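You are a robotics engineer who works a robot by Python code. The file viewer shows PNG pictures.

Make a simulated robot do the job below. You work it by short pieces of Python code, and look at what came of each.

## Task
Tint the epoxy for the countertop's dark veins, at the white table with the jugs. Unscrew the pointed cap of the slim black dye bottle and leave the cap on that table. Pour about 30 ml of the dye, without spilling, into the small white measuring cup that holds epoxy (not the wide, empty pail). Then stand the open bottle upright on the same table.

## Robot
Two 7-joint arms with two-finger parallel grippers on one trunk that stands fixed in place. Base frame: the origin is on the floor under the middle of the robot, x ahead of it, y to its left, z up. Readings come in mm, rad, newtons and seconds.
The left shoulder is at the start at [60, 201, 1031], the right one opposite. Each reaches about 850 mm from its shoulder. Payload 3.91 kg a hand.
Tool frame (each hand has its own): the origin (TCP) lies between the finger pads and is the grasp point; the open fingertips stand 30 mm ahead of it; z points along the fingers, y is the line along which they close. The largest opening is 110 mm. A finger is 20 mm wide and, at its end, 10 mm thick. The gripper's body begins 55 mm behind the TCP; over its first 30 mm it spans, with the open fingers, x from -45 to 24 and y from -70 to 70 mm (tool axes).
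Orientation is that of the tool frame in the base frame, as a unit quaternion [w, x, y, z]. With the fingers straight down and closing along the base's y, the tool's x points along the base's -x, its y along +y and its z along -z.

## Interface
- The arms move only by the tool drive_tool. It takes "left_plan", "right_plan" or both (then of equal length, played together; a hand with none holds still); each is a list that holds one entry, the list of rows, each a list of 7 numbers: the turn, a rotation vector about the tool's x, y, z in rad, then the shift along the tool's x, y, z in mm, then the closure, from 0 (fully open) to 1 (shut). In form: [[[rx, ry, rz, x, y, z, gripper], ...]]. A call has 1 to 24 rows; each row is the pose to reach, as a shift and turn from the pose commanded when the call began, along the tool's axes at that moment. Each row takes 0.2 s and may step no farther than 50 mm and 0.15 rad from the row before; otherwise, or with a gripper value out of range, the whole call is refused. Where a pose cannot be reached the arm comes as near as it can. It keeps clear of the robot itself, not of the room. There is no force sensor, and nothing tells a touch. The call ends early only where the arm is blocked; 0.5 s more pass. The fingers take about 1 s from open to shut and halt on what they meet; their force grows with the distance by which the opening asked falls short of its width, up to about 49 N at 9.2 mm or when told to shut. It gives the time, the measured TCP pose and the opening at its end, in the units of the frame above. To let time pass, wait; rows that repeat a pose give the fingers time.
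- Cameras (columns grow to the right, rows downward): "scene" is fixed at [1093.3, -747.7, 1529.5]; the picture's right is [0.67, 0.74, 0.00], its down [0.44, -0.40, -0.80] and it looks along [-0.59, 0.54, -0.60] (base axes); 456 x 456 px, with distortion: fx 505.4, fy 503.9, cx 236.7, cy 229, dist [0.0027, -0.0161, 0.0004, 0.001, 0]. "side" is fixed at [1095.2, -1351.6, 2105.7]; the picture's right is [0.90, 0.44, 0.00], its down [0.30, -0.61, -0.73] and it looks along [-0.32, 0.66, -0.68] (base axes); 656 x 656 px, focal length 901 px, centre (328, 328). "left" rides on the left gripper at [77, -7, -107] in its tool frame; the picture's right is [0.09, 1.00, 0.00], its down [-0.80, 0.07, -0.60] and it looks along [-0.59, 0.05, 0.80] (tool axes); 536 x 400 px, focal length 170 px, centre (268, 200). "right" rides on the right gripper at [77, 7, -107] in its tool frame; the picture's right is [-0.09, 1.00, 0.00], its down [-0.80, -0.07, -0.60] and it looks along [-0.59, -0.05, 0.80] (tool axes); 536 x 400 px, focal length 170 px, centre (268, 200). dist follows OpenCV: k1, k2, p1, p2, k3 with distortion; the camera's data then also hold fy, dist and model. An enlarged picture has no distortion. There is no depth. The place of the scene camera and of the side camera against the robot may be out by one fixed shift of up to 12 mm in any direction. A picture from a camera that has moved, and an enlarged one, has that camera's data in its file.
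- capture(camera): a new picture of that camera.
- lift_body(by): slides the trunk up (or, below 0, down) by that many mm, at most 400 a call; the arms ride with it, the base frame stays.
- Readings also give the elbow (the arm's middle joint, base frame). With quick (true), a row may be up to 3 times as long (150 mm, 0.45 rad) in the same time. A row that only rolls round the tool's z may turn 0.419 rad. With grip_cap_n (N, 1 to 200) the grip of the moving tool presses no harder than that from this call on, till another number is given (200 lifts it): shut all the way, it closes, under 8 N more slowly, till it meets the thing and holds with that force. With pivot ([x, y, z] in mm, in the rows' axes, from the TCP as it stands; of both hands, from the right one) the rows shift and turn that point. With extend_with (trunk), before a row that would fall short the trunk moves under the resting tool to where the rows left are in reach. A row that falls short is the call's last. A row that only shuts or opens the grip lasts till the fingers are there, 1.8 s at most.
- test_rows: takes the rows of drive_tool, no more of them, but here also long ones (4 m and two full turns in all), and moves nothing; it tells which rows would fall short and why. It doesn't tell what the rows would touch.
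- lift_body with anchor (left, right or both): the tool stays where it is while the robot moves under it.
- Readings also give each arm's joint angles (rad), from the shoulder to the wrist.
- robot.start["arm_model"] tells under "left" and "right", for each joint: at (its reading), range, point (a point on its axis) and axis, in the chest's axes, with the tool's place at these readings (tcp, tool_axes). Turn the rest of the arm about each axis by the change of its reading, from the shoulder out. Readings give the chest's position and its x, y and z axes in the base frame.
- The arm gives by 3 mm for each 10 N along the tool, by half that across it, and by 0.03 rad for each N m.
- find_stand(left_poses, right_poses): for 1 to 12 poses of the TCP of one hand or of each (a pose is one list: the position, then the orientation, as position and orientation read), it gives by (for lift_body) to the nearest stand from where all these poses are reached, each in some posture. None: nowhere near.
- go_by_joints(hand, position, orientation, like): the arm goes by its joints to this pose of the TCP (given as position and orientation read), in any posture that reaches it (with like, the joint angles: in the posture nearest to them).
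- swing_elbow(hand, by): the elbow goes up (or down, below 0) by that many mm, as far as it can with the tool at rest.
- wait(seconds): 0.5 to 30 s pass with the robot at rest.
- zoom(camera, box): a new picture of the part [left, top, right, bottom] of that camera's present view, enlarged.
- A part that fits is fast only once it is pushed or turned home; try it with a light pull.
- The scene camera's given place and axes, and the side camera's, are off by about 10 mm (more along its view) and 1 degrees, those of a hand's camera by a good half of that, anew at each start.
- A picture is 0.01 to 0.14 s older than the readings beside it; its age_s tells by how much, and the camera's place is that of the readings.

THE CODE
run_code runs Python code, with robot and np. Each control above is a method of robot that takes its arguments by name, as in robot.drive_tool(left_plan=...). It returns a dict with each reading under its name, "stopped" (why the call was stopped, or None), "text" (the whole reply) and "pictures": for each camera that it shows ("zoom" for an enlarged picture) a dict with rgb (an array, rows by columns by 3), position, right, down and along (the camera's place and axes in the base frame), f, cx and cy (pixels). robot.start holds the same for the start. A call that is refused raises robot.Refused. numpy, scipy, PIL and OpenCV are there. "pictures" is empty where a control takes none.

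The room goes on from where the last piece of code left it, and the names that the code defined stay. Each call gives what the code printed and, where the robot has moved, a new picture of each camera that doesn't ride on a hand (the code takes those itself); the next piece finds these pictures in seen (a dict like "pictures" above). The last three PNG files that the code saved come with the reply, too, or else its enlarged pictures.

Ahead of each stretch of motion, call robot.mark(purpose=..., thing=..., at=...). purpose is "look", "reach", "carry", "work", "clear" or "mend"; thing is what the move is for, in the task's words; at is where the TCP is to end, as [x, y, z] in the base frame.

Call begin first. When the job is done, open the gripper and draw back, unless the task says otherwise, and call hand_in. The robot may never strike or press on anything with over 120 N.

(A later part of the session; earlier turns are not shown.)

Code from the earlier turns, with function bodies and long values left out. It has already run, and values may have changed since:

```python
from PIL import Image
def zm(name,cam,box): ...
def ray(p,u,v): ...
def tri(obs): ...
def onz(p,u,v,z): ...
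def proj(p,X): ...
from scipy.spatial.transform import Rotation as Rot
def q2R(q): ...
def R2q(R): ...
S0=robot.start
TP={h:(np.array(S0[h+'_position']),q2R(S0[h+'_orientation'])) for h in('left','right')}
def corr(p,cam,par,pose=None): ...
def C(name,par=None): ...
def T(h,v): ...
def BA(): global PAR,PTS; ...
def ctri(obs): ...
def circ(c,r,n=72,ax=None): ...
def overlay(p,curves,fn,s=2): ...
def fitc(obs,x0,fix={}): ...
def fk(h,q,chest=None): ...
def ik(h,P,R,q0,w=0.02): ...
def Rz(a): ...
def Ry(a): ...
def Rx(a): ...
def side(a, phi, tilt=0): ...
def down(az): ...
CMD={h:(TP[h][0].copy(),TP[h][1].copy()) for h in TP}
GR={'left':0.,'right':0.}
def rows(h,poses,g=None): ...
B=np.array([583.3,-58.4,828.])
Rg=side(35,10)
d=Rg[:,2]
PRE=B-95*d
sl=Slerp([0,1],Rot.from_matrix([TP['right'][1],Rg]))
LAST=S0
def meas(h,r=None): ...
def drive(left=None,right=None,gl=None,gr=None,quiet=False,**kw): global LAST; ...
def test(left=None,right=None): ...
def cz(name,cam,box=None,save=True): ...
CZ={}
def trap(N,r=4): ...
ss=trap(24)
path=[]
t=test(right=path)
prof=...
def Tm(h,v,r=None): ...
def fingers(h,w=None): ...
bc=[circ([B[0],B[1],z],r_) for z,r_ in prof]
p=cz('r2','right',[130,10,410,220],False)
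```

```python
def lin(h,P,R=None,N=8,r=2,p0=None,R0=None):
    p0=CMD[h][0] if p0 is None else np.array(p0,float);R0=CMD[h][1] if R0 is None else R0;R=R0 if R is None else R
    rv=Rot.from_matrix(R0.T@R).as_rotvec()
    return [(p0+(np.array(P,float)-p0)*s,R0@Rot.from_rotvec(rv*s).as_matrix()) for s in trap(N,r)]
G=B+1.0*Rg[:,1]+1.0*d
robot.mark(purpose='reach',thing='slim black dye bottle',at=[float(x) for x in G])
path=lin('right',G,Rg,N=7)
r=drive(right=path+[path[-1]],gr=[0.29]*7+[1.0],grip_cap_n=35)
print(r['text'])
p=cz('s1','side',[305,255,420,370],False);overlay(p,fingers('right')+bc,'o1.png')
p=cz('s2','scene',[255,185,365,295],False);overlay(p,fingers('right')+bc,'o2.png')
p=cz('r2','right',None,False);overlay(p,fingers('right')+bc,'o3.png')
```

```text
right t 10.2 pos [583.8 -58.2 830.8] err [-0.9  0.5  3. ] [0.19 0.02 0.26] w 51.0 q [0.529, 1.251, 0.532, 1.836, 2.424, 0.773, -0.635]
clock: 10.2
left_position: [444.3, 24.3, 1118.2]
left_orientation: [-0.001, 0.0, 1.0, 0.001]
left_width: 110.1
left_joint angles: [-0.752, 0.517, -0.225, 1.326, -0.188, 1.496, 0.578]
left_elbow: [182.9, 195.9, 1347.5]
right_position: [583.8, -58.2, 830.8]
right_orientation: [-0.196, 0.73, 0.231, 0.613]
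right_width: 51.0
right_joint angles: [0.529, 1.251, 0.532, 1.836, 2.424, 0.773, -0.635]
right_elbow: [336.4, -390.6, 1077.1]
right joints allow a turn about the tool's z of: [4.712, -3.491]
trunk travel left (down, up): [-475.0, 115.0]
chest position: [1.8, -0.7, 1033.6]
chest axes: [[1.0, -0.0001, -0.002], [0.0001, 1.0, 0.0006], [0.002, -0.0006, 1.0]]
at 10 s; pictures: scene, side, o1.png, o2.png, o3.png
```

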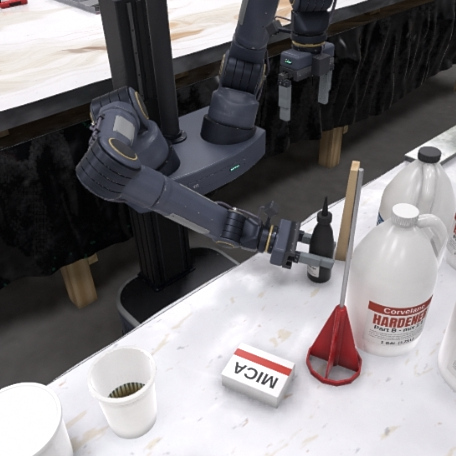

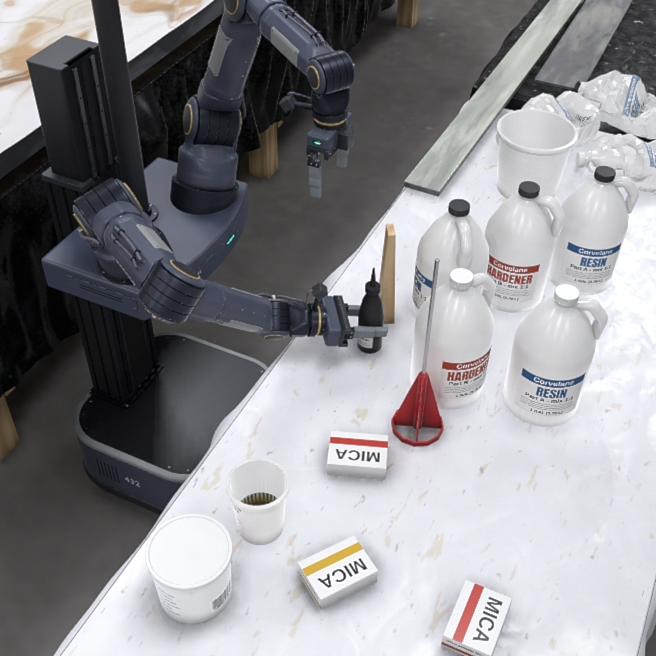

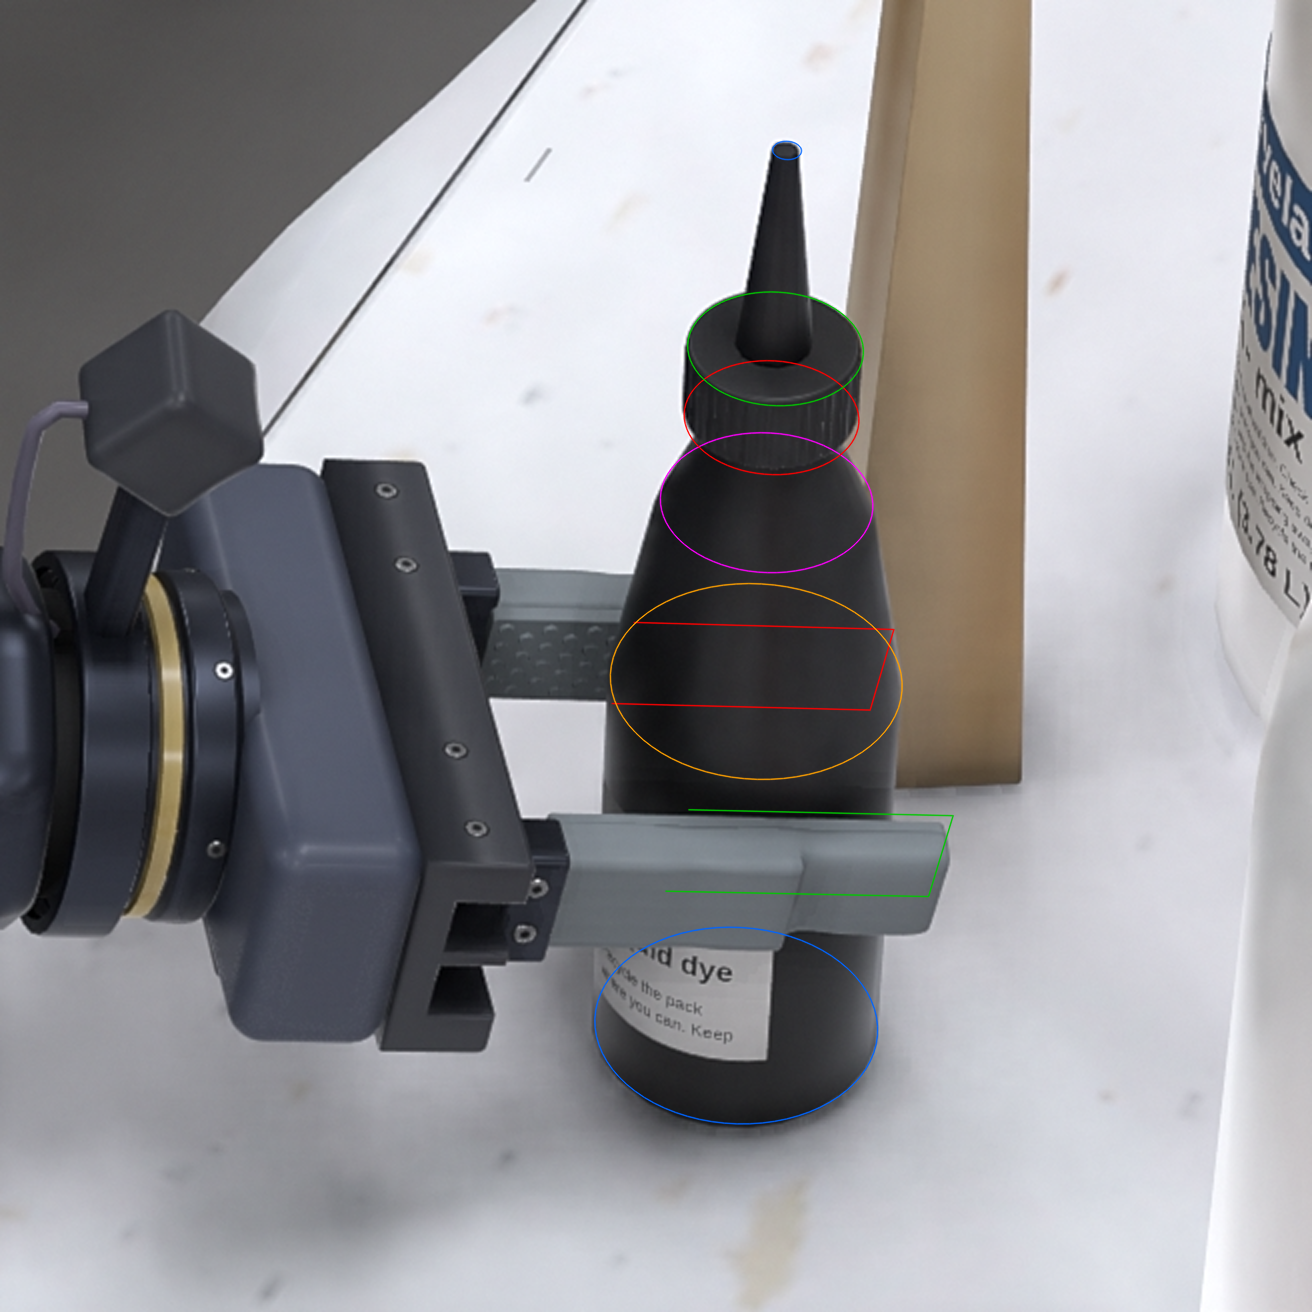

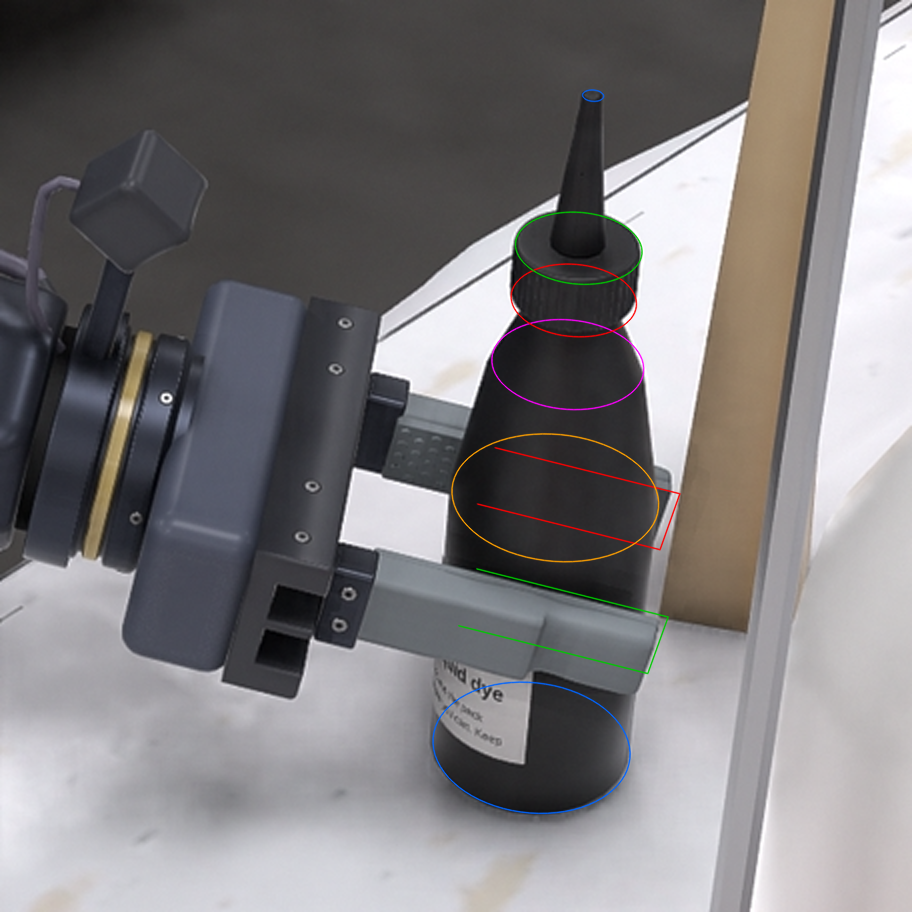

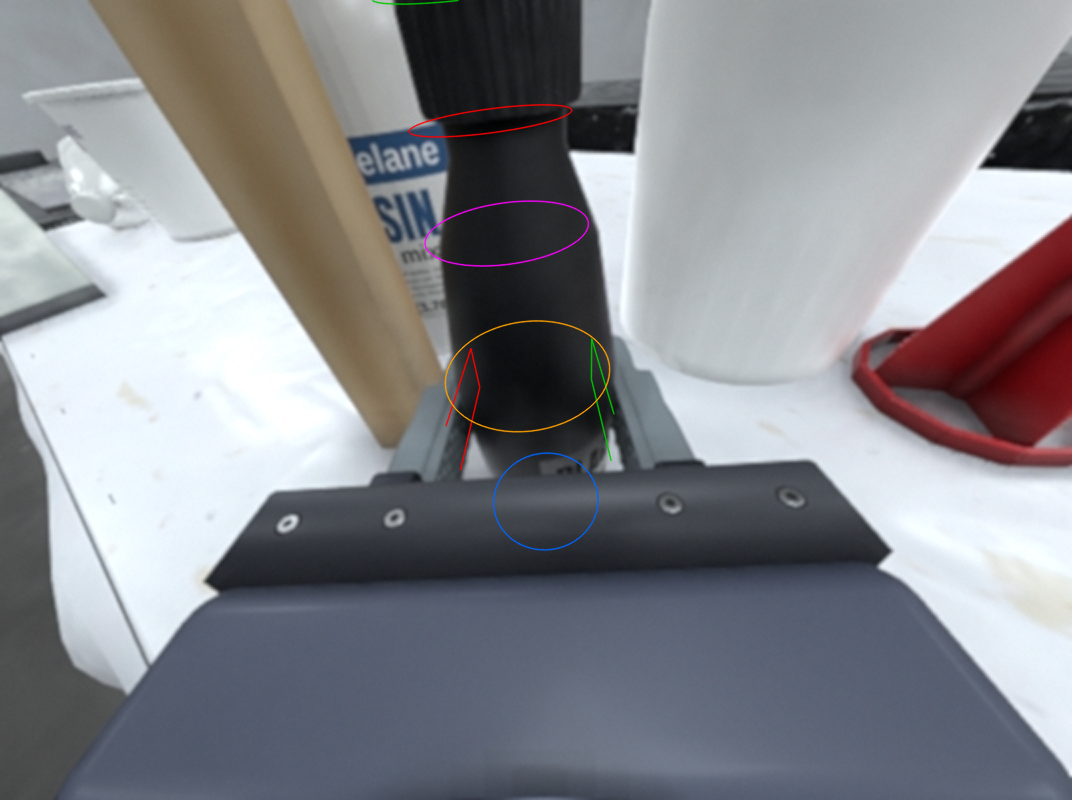

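```python
pG,RG=meas('right')
def b2t(P): return RG.T@(np.array(P,float)-pG)
AX_T=RG.T@np.array([0,0,1.]); BASE_T=b2t([583.2,-58.4,760.5]); CAPTOP_T=b2t([583.2,-58.4,929.3])
print(AX_T,BASE_T,CAPTOP_T)
U=np.array([515,-160,850.])
q=np.array(LAST['left_joint angles'])
for az in range(180,-45,-15):
    q,e=ik('left',np.array([515,-160,965.]),down(az),q)
    if az<0 or az==180:print(az,q.round(2),round(e,3),fk('left',q)[2][3].round())
N=24;ss=trap(N,3)
p0=CMD['left'][0];PL=np.array([515,-160,1048.])
pl=[(p0+(PL-p0)*s2,down(180-178*s)) for s,s2 in zip(ss,trap(N,6))]
g0=CMD['right'][0]
sr=trap(14,4)
pr=[(np.array([*(g0[:2]+(U[:2]-g0[:2])*s**1.3),g0[2]+(U[2]-g0[2])*min(1,1-(1-s)**3)]),Rg) for s in sr]
pr+= [pr[-1]]*(N-len(pr))
print(max(np.linalg.norm(Rot.from_matrix(pl[i][1].T@pl[i+1][1]).as_rotvec()) for i in range(N-1)))
t=test(left=pl,right=pr)
```

```text
[ 0.98509265 -0.00295268 -0.17199929] [-6.93566709e+01  2.45000730e-02  1.14952859e+01] [ 96.92696817  -0.47391283 -17.53819397]
180 [-0.77  1.17 -0.17  0.81 -0.12  1.39  0.72] 0.001 [ 284.   42. 1227.]
-15 [-0.56  1.2   0.4   0.81 -0.63  1.46 -2.48] 0.0 [ 328.   87. 1203.]
-30 [-0.54  1.2   0.44  0.81 -0.66  1.47 -2.73] 0.0 [ 330.   90. 1200.]
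0.1451722461939213
every row is in reach
at 10 s; pictures: scene, side
```

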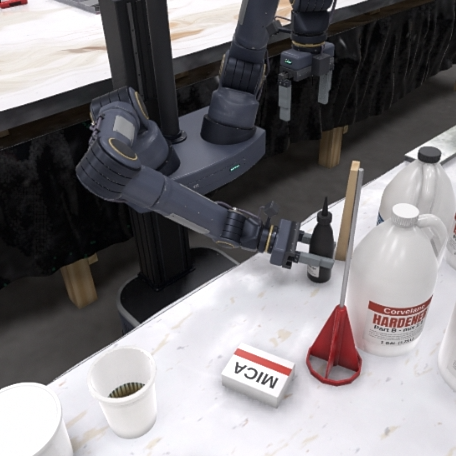

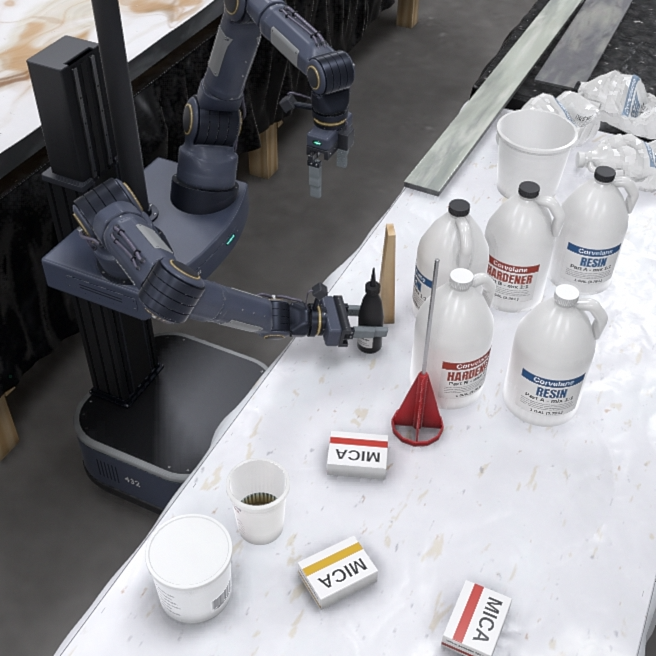

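```python
U=np.array([503,-142,850.]);PL=np.array([502.5,-142,1048.])
pl=[(p0+(PL-p0)*s2,down(180-178*s)) for s,s2 in zip(ss,trap(N,6))]
pr=[(np.array([*(g0[:2]+(U[:2]-g0[:2])*s**1.3),g0[2]+(U[2]-g0[2])*min(1,1-(1-s)**3)]),Rg) for s in sr]
pr+= [pr[-1]]*(N-len(pr))
t=test(left=pl,right=pr)
if 'every row' in t:
    robot.mark(purpose='carry',thing='slim black dye bottle',at=[float(x) for x in U])
    r=drive(left=pl,right=pr,gl=list(0.45*ss))
    print(r['text'])
def bottle(r=None,top=True):
    p,R=meas('right',r);ax=R@AX_T;b=p+R@BASE_T
    e1=np.cross(ax,R[:,1]);e1/=np.linalg.norm(e1);e2=np.cross(ax,e1);t=np.linspace(0,2*np.pi,60)
    return [b+ax*(z-760.5)+r_*(np.outer(np.cos(t),e1)+np.outer(np.sin(t),e2)) for z,r_ in (prof if top else prof[:3])]
def around(cam,P,half):
    p=corr(seen[cam] if cam in seen else S0['pictures'][cam],cam,PAR) if cam in('side','scene') else None
    u,v=proj(p,P);n=656 if cam=='side' else 456
    u=min(max(u,half),n-half);v=min(max(v,half),n-half)
    return [int(u-half),int(v-half),int(u-half)+2*half,int(v-half)+2*half]
ct=Tm('right',CAPTOP_T);print('cap top',ct)
p=cz('s1','side',around('side',ct+[0,0,20],55),False);overlay(p,fingers('left')+bottle(),'o1.png')
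p=cz('s2','scene',around('scene',ct+[0,0,20],60),False);overlay(p,fingers('left')+bottle(),'o2.png')
p=cz('l2','left',[168,110,368,260],False);overlay(p,fingers('left')+bottle(),'o3.png')
```

```text
every row is in reach
left t 16.7 pos [ 501.  -140.1 1047.2] err [-1.5  1.9 -0.8] [-0.23 -0.12  0.06] w 61.1 q [-0.588, 1.051, 0.391, 0.812, -0.572, 1.595, -2.204]
right t 16.7 pos [ 503.2 -140.3  851.8] err [0.2 1.7 1.8] [-0.2  -0.1   0.22] w 52.6 q [0.803, 1.056, 0.506, 2.128, 2.211, 0.827, -0.572]
clock: 16.7
left_position: [501.0, -140.1, 1047.2]
left_orientation: [0.002, 1.0, 0.018, 0.001]
left_width: 61.1
left_joint angles: [-0.588, 1.051, 0.391, 0.812, -0.572, 1.595, -2.204]
left_elbow: [304.3, 107.3, 1245.4]
right_position: [503.2, -140.3, 851.8]
right_orientation: [-0.193, 0.73, 0.233, 0.613]
right_width: 52.6
right_joint angles: [0.803, 1.056, 0.506, 2.128, 2.211, 0.827, -0.572]
right_elbow: [266.1, -455.4, 1115.7]
left joints allow a turn about the tool's z of: [0.873, -5.585]
right joints allow a turn about the tool's z of: [4.712, -3.665]
trunk travel left (down, up): [-475.0, 115.0]
chest position: [2.8, -0.9, 1031.6]
chest axes: [[1.0, 0.0, -0.0023], [0.0, 1.0, 0.0013], [0.0023, -0.0013, 1.0]]
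cap top [ 502.38642959 -139.82673613  950.2975336 ]
at 17 s; pictures: scene, side, o1.png, o2.png, o3.png
```

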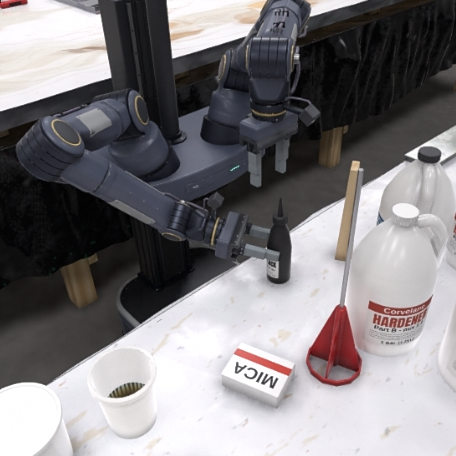

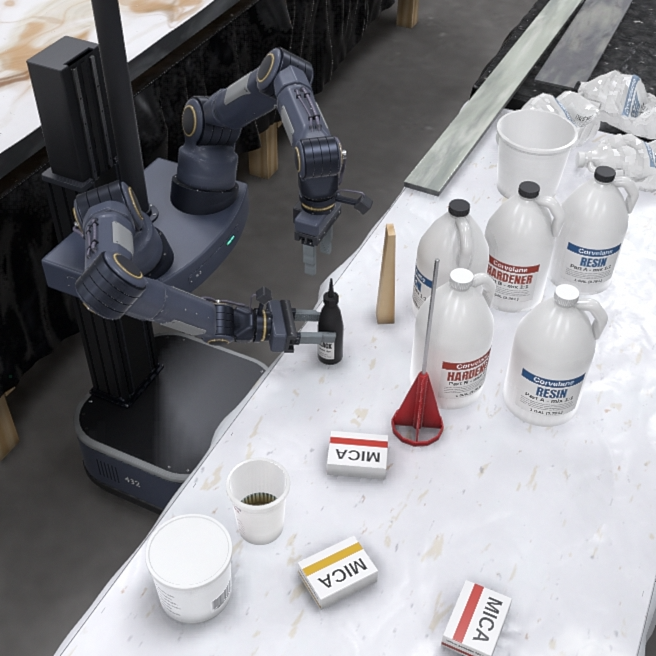

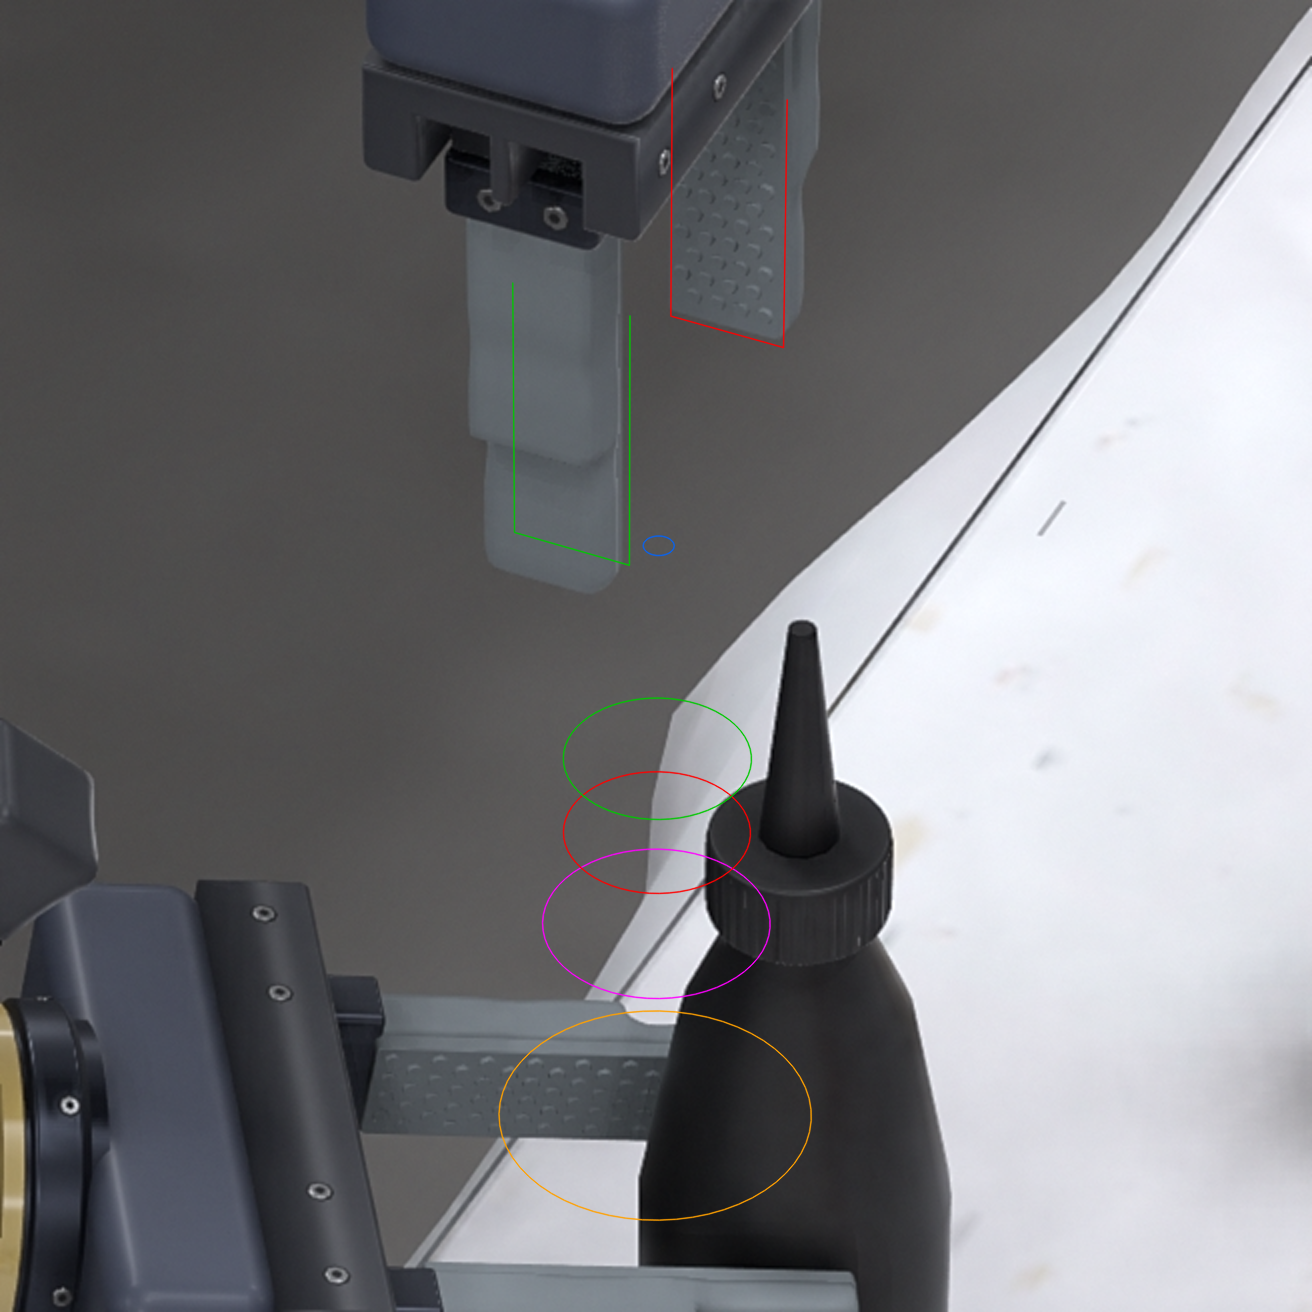

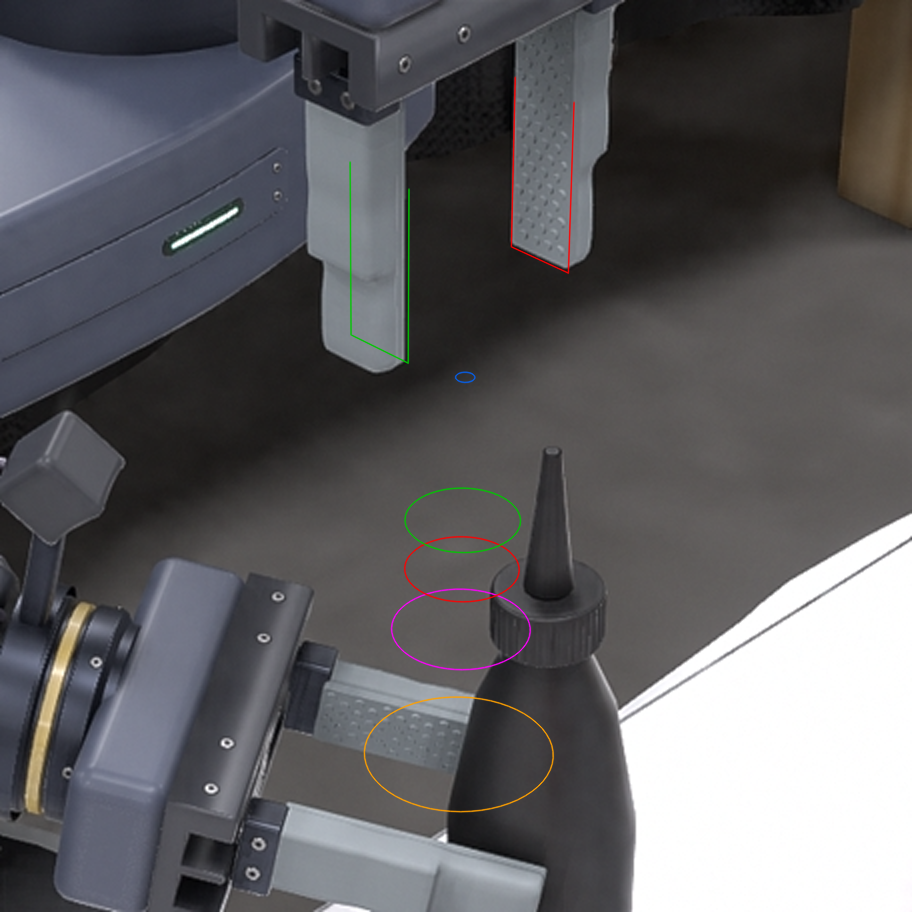

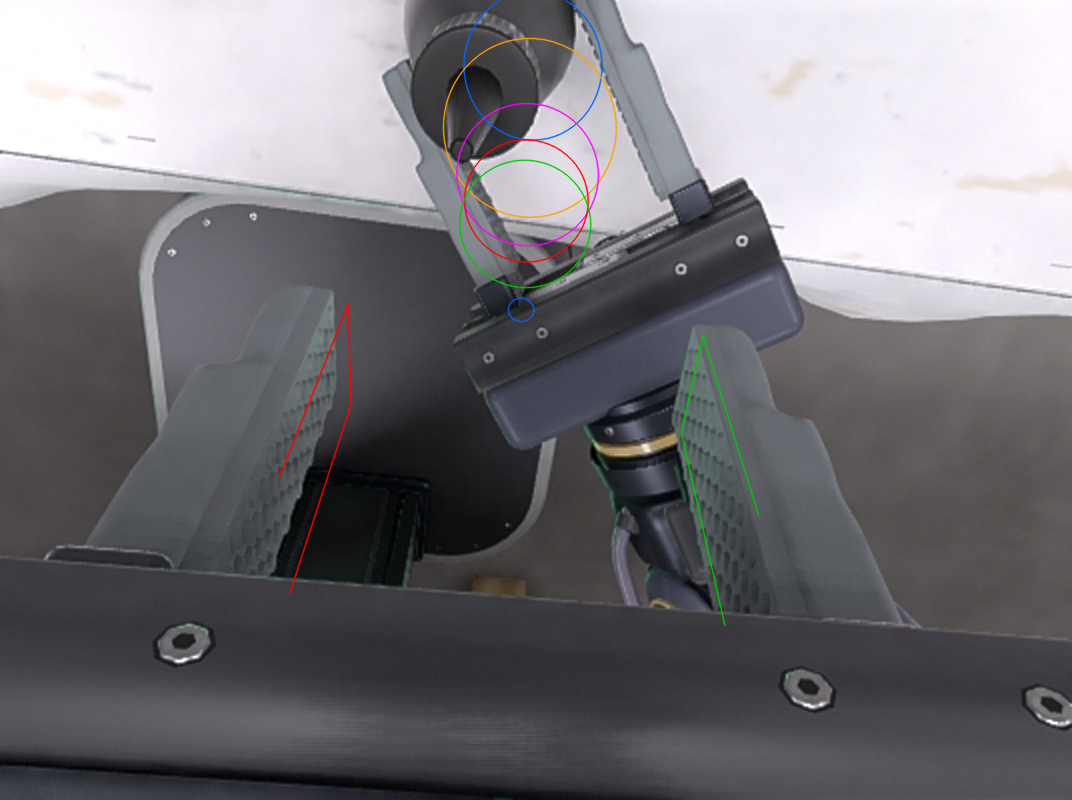

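```python
print(GR, rows('right',pr)[:2])
pa=CZ['s1'];pb=CZ['s2'];pc=CZ['l2']
tp=tri([(pa,401,314),(pb,276,226),(pc,230,75)]);print('tip',tp)
print('captop',tri([(pa,399.5,417),(pb,274,294),(pc,237,46)]))
x,y,z=tp[0]
cur=[circ([x,y,z-974+zz],r_) for zz,r_ in prof]
p=cz('s3','side',[270,265,380,375],False);overlay(p,fingers('right')+cur,'o1.png')
p=cz('s4','scene',[220,185,330,295],False);overlay(p,fingers('right')+cur,'o2.png')
p=cz('r2','right',None,False);overlay(p,fingers('right')+cur,'o3.png')
```

```text
{'left': 0.45, 'right': 1.0} [[0.0, 0.0, 0.0, -0.9314837716129013, -21.317074528867455, 116.07206388011505, 1.0], [0.0, 0.0, 0.0, 1.1602781412177796, -20.897714241400156, 113.42303251023965, 1.0]]
tip (array([ 522.7, -125.2,  973.9]), [1.2, 1.4, 2.5])
captop (array([ 523.3, -125.7,  930.3]), [1.4, 1.5, 2.9])
at 17 s; pictures: o1.png, o2.png, o3.png
```

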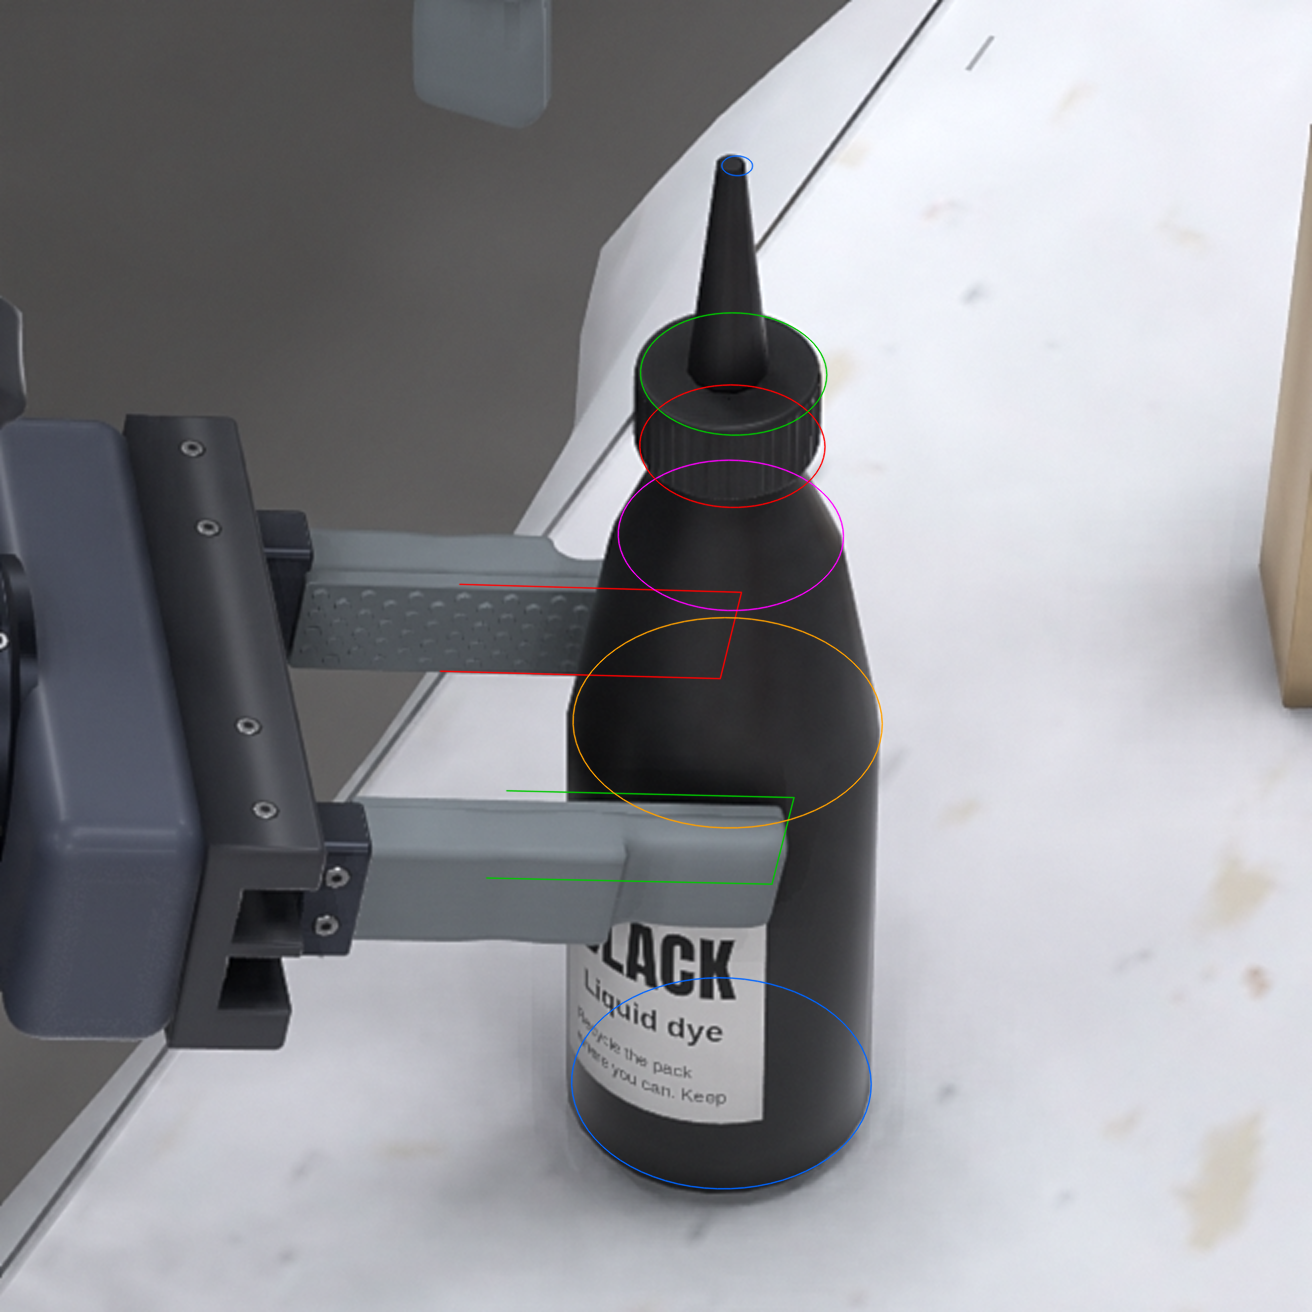

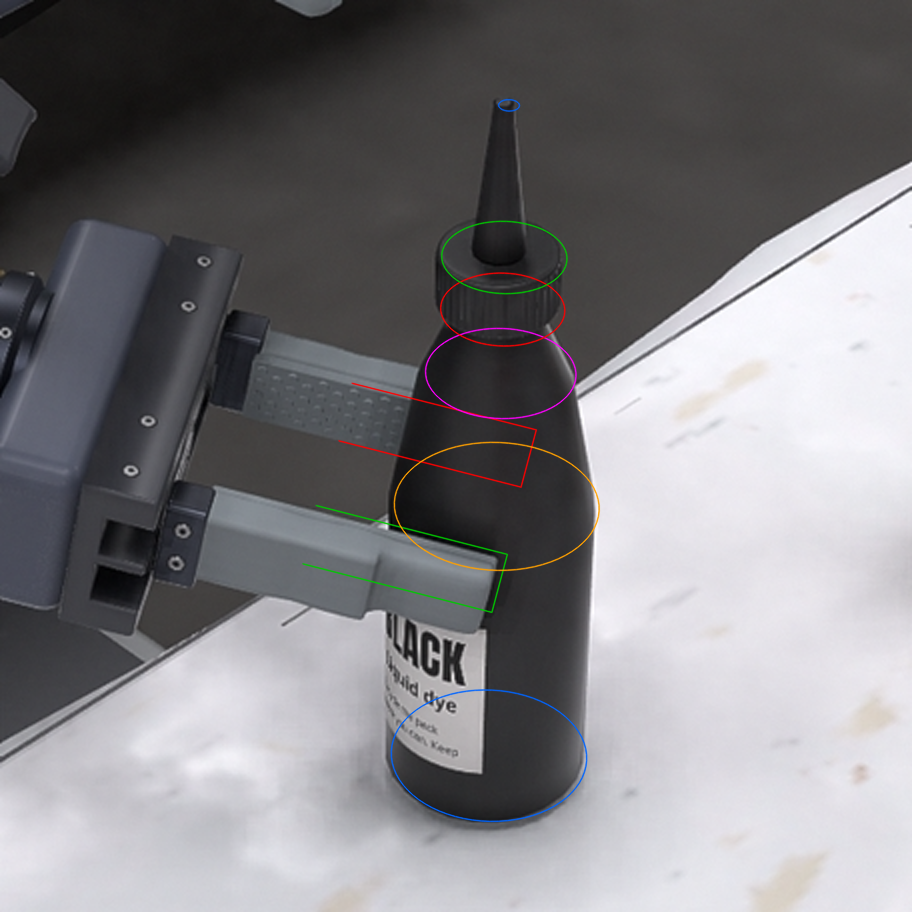

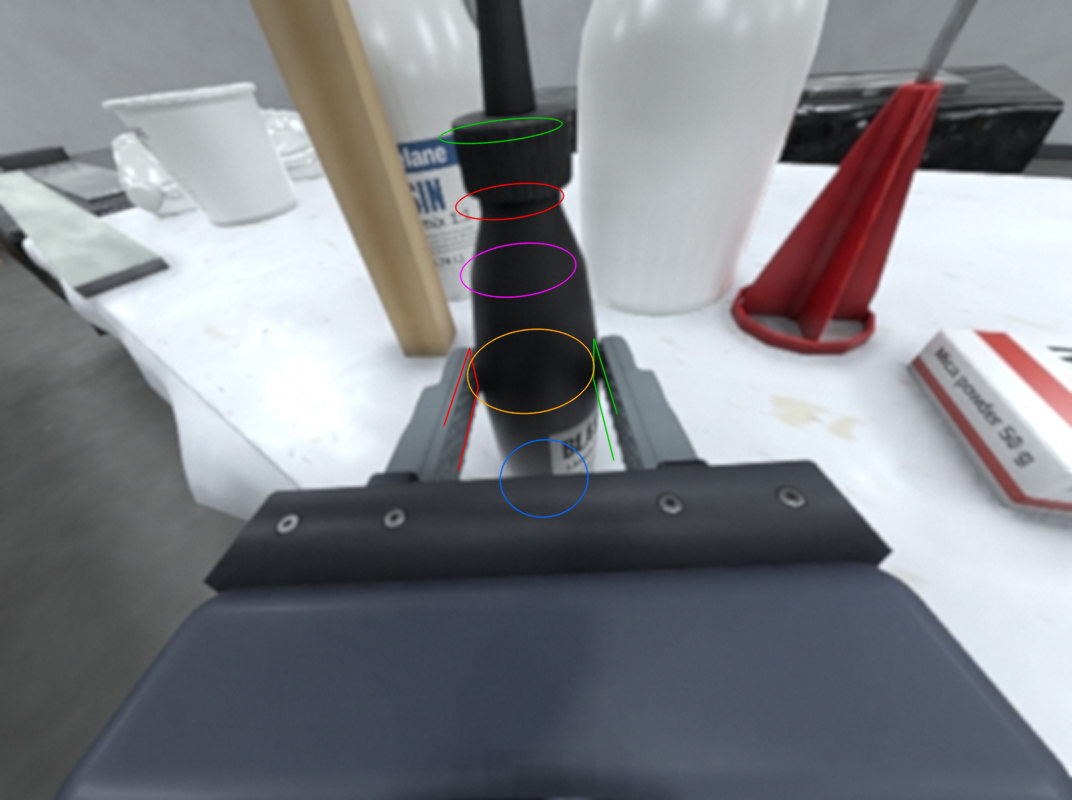

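```python
print(onz(pa,401,314,974),onz(pb,276,226,974),onz(pa,399.5,417,929),onz(pb,274,294,929))
B2=(onz(pa,401,314,974)+onz(pb,276,226,974))/2;B2[2]=826
G2=B2+np.array([0,-1.0,0])+2*d
print(G2)
robot.mark(purpose='mend',thing='slim black dye bottle',at=[float(x) for x in G2])
c=CMD['right'];path=[c]+lin('right',G2,Rg,N=4);path.append(path[-1])
r=drive(right=path,gr=[0.38]*5+[1.0],grip_cap_n=200)
print(r['text'])
cur=[circ([B2[0],B2[1],zz],r_) for zz,r_ in prof]
p=cz('s3','side',[270,265,380,375],False);overlay(p,fingers('right')+cur,'o1.png')
p=cz('s4','scene',[220,185,330,295],False);overlay(p,fingers('right')+cur,'o2.png')
```

```text
[ 521.5 -125.1  974. ] [ 521.4 -125.8  974. ] [ 521.4 -124.7  929. ] [ 520.5 -124.8  929. ]
[ 523.06341457 -125.32027496  825.65270364]
right t 19.7 pos [ 523.4 -125.3  827.1] err [0.3 0.  1.4] [-0.18  0.07  0.13] w 52.8 q [0.756, 1.152, 0.506, 2.035, 2.232, 0.815, -0.599]
clock: 19.7
left_position: [501.9, -140.3, 1049.3]
left_orientation: [0.002, 1.0, 0.018, 0.001]
left_width: 61.1
left_joint angles: [-0.59, 1.052, 0.391, 0.805, -0.572, 1.6, -2.206]
left_elbow: [304.8, 106.2, 1246.7]
right_position: [523.4, -125.3, 827.1]
right_orientation: [-0.193, 0.731, 0.232, 0.612]
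right_width: 52.8
right_joint angles: [0.756, 1.152, 0.506, 2.035, 2.232, 0.815, -0.599]
right_elbow: [284.4, -448.4, 1084.1]
right joints allow a turn about the tool's z of: [4.712, -3.665]
trunk travel left (down, up): [-475.0, 115.0]
chest position: [1.9, -0.3, 1031.1]
chest axes: [[1.0, 0.0, -0.0023], [0.0, 1.0, 0.0012], [0.0023, -0.0012, 1.0]]
at 20 s; pictures: scene, side, o1.png, o2.png
```

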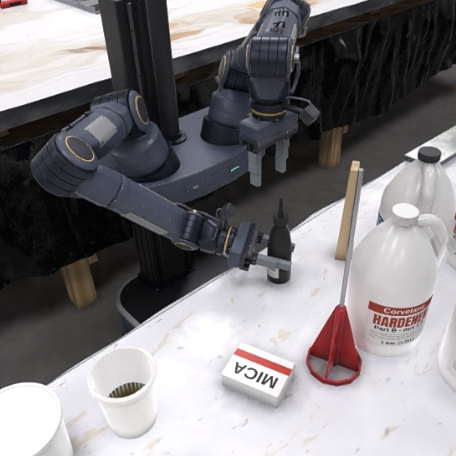

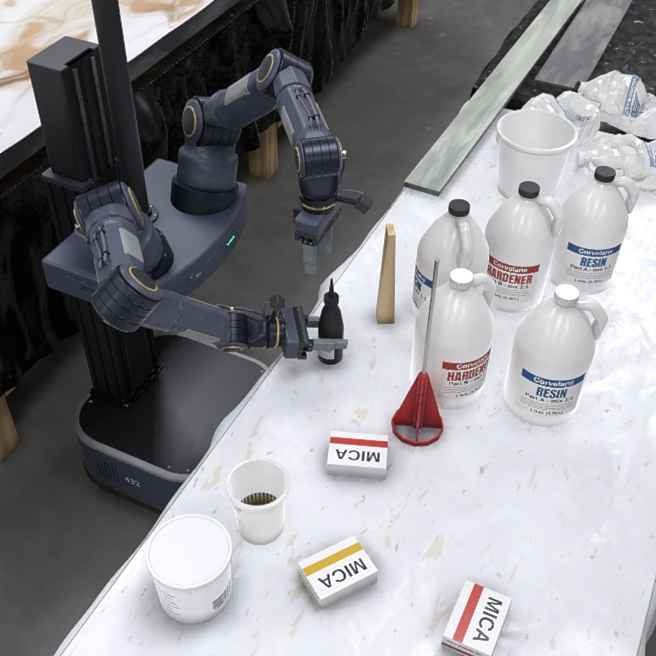

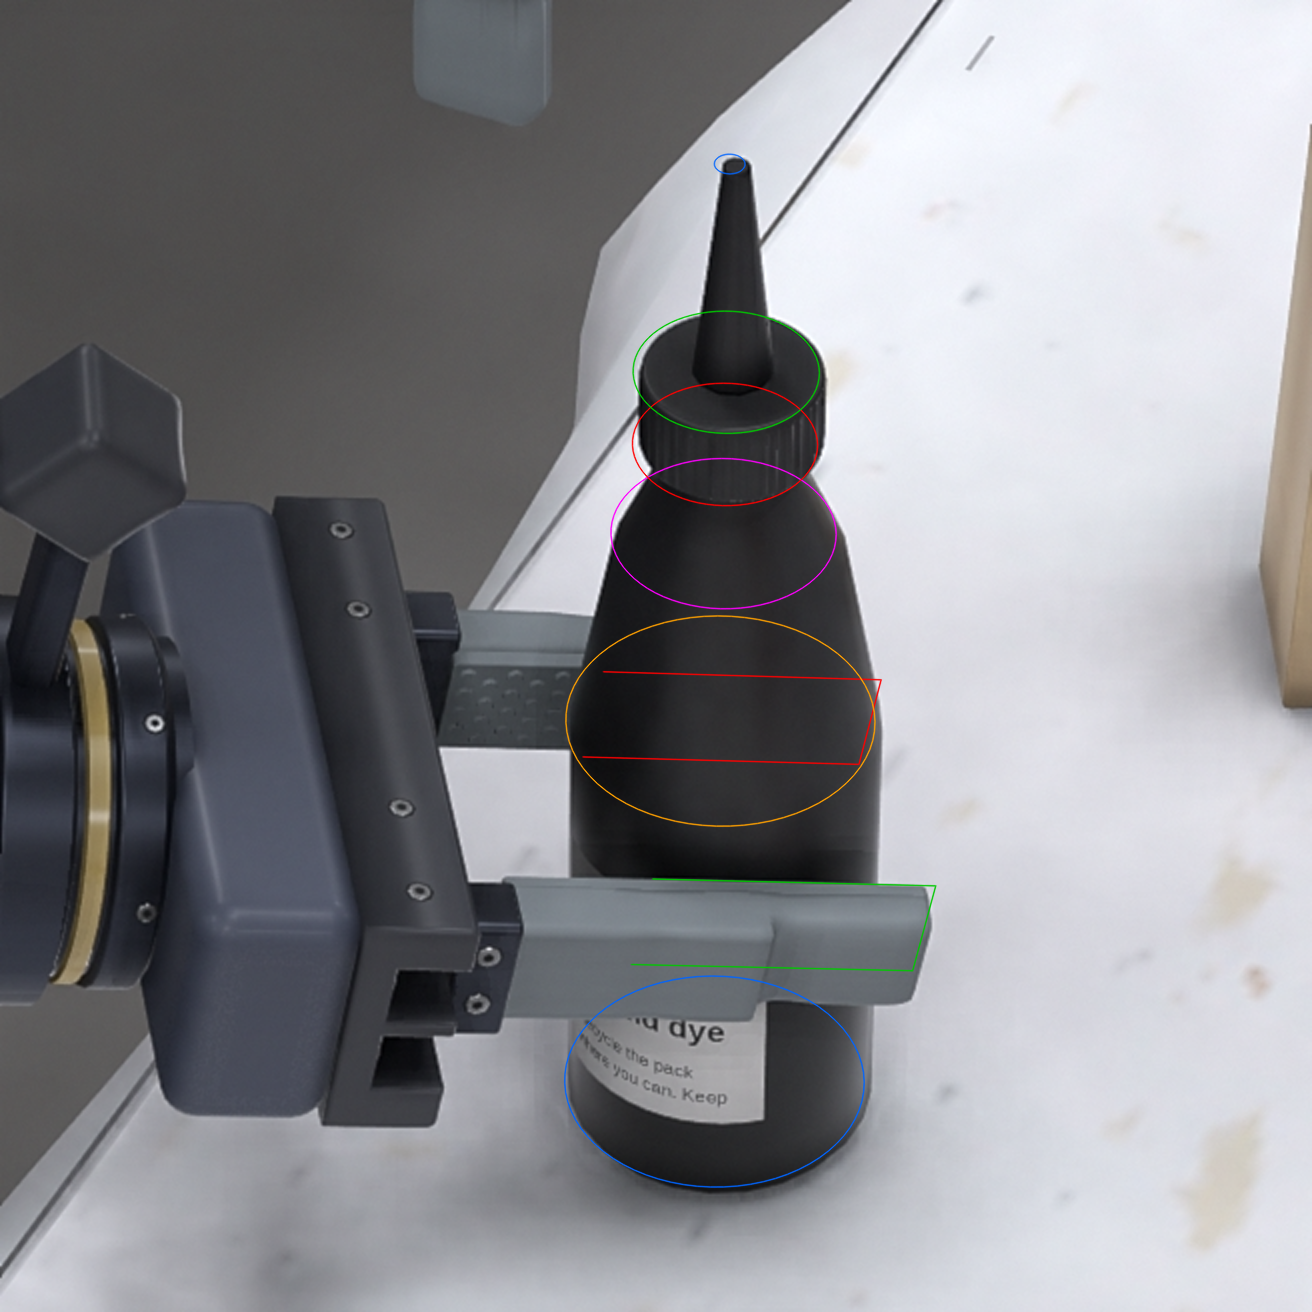

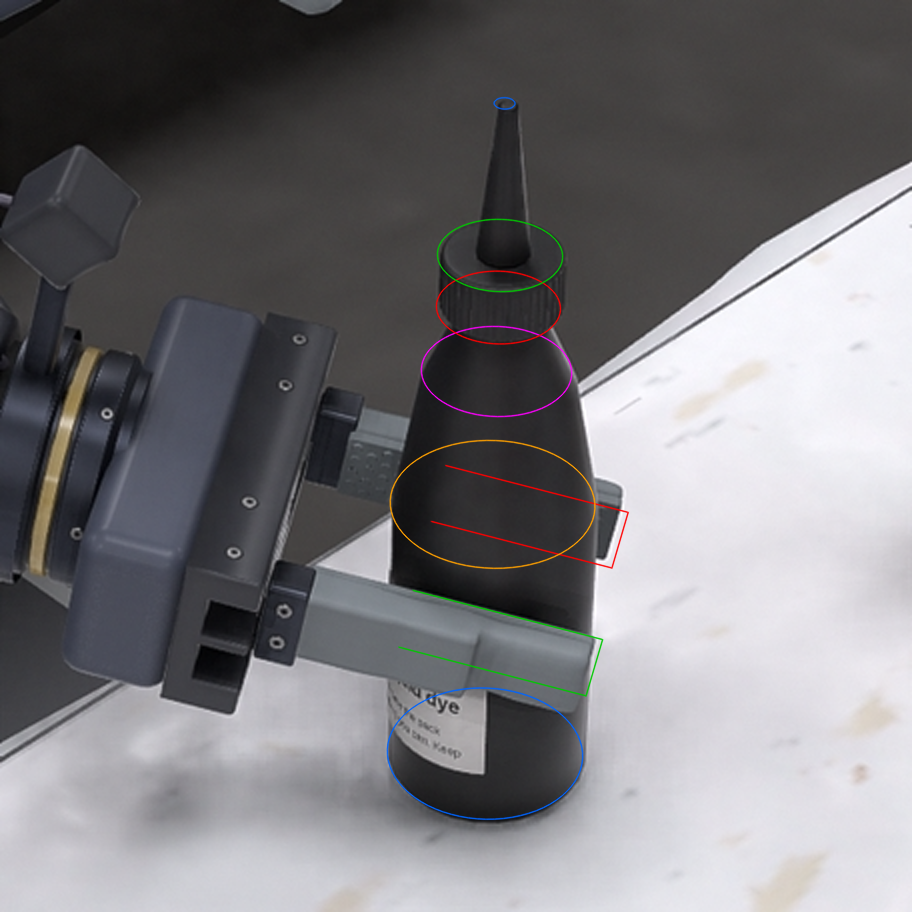

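```python
pG,RG=meas('right')
AX_T=RG.T@np.array([0,0,1.]); BASE_T=b2t([522.2,-125.3,760.5]); CAPTOP_T=b2t([522.4,-125.2,929.3])
U=CMD['right'][0]+[0,0,15]
robot.mark(purpose='reach',thing='pointed cap',at=[523.,-126.,1022.])
pr=lin('right',U,N=7,r=3);pl=lin('left',[523,-126.3,1022],down(-36),N=7,r=2)
t=test(left=pl,right=pr)
if 'every row' in t:
    r=drive(left=pl,right=pr);print(r['text'])
ct=Tm('right',CAPTOP_T);print('cap top',ct)
p=cz('s1','side',around('side',ct+[0,0,-20],70),False);overlay(p,fingers('left')+bottle(),'o1.png')
p=cz('s2','scene',around('scene',ct+[0,0,-20],70),False);overlay(p,fingers('left')+bottle(),'o2.png')
p=cz('l2','left',[168,110,368,260],False);overlay(p,fingers('left')+bottle(),'o3.png')
```

```text
every row is in reach
left t 21.4 pos [ 521.2 -124.6 1022. ] err [-1.8  1.7  0. ] [0.04 0.11 0.11] w 61.1 q [-0.504, 1.087, 0.478, 0.826, -0.663, 1.573, -2.875]
right t 21.4 pos [ 523.9 -124.   842.6] err [0.8 1.3 1.9] [-0.13 -0.08  0.13] w 52.8 q [0.745, 1.108, 0.52, 2.061, 2.265, 0.808, -0.597]
clock: 21.4
left_position: [521.2, -124.6, 1022.0]
left_orientation: [0.0, 0.951, -0.308, -0.001]
left_width: 61.1
left_joint angles: [-0.504, 1.087, 0.478, 0.826, -0.663, 1.573, -2.875]
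left_elbow: [320.9, 116.1, 1231.7]
right_position: [523.9, -124.0, 842.6]
right_orientation: [-0.193, 0.73, 0.232, 0.613]
right_width: 52.8
right_joint angles: [0.745, 1.108, 0.52, 2.061, 2.265, 0.808, -0.597]
right_elbow: [279.6, -448.0, 1100.3]
left joints allow a turn about the tool's z of: [0.175, -6.283]
right joints allow a turn about the tool's z of: [4.712, -3.665]
trunk travel left (down, up): [-475.0, 115.0]
chest position: [2.0, -0.2, 1031.2]
chest axes: [[1.0, 0.0, -0.0024], [0.0, 1.0, 0.0012], [0.0024, -0.0012, 1.0]]
cap top [ 522.62545172 -123.98696969  944.7969929 ]
at 21 s; pictures: scene, side, o1.png, o2.png, o3.png
```

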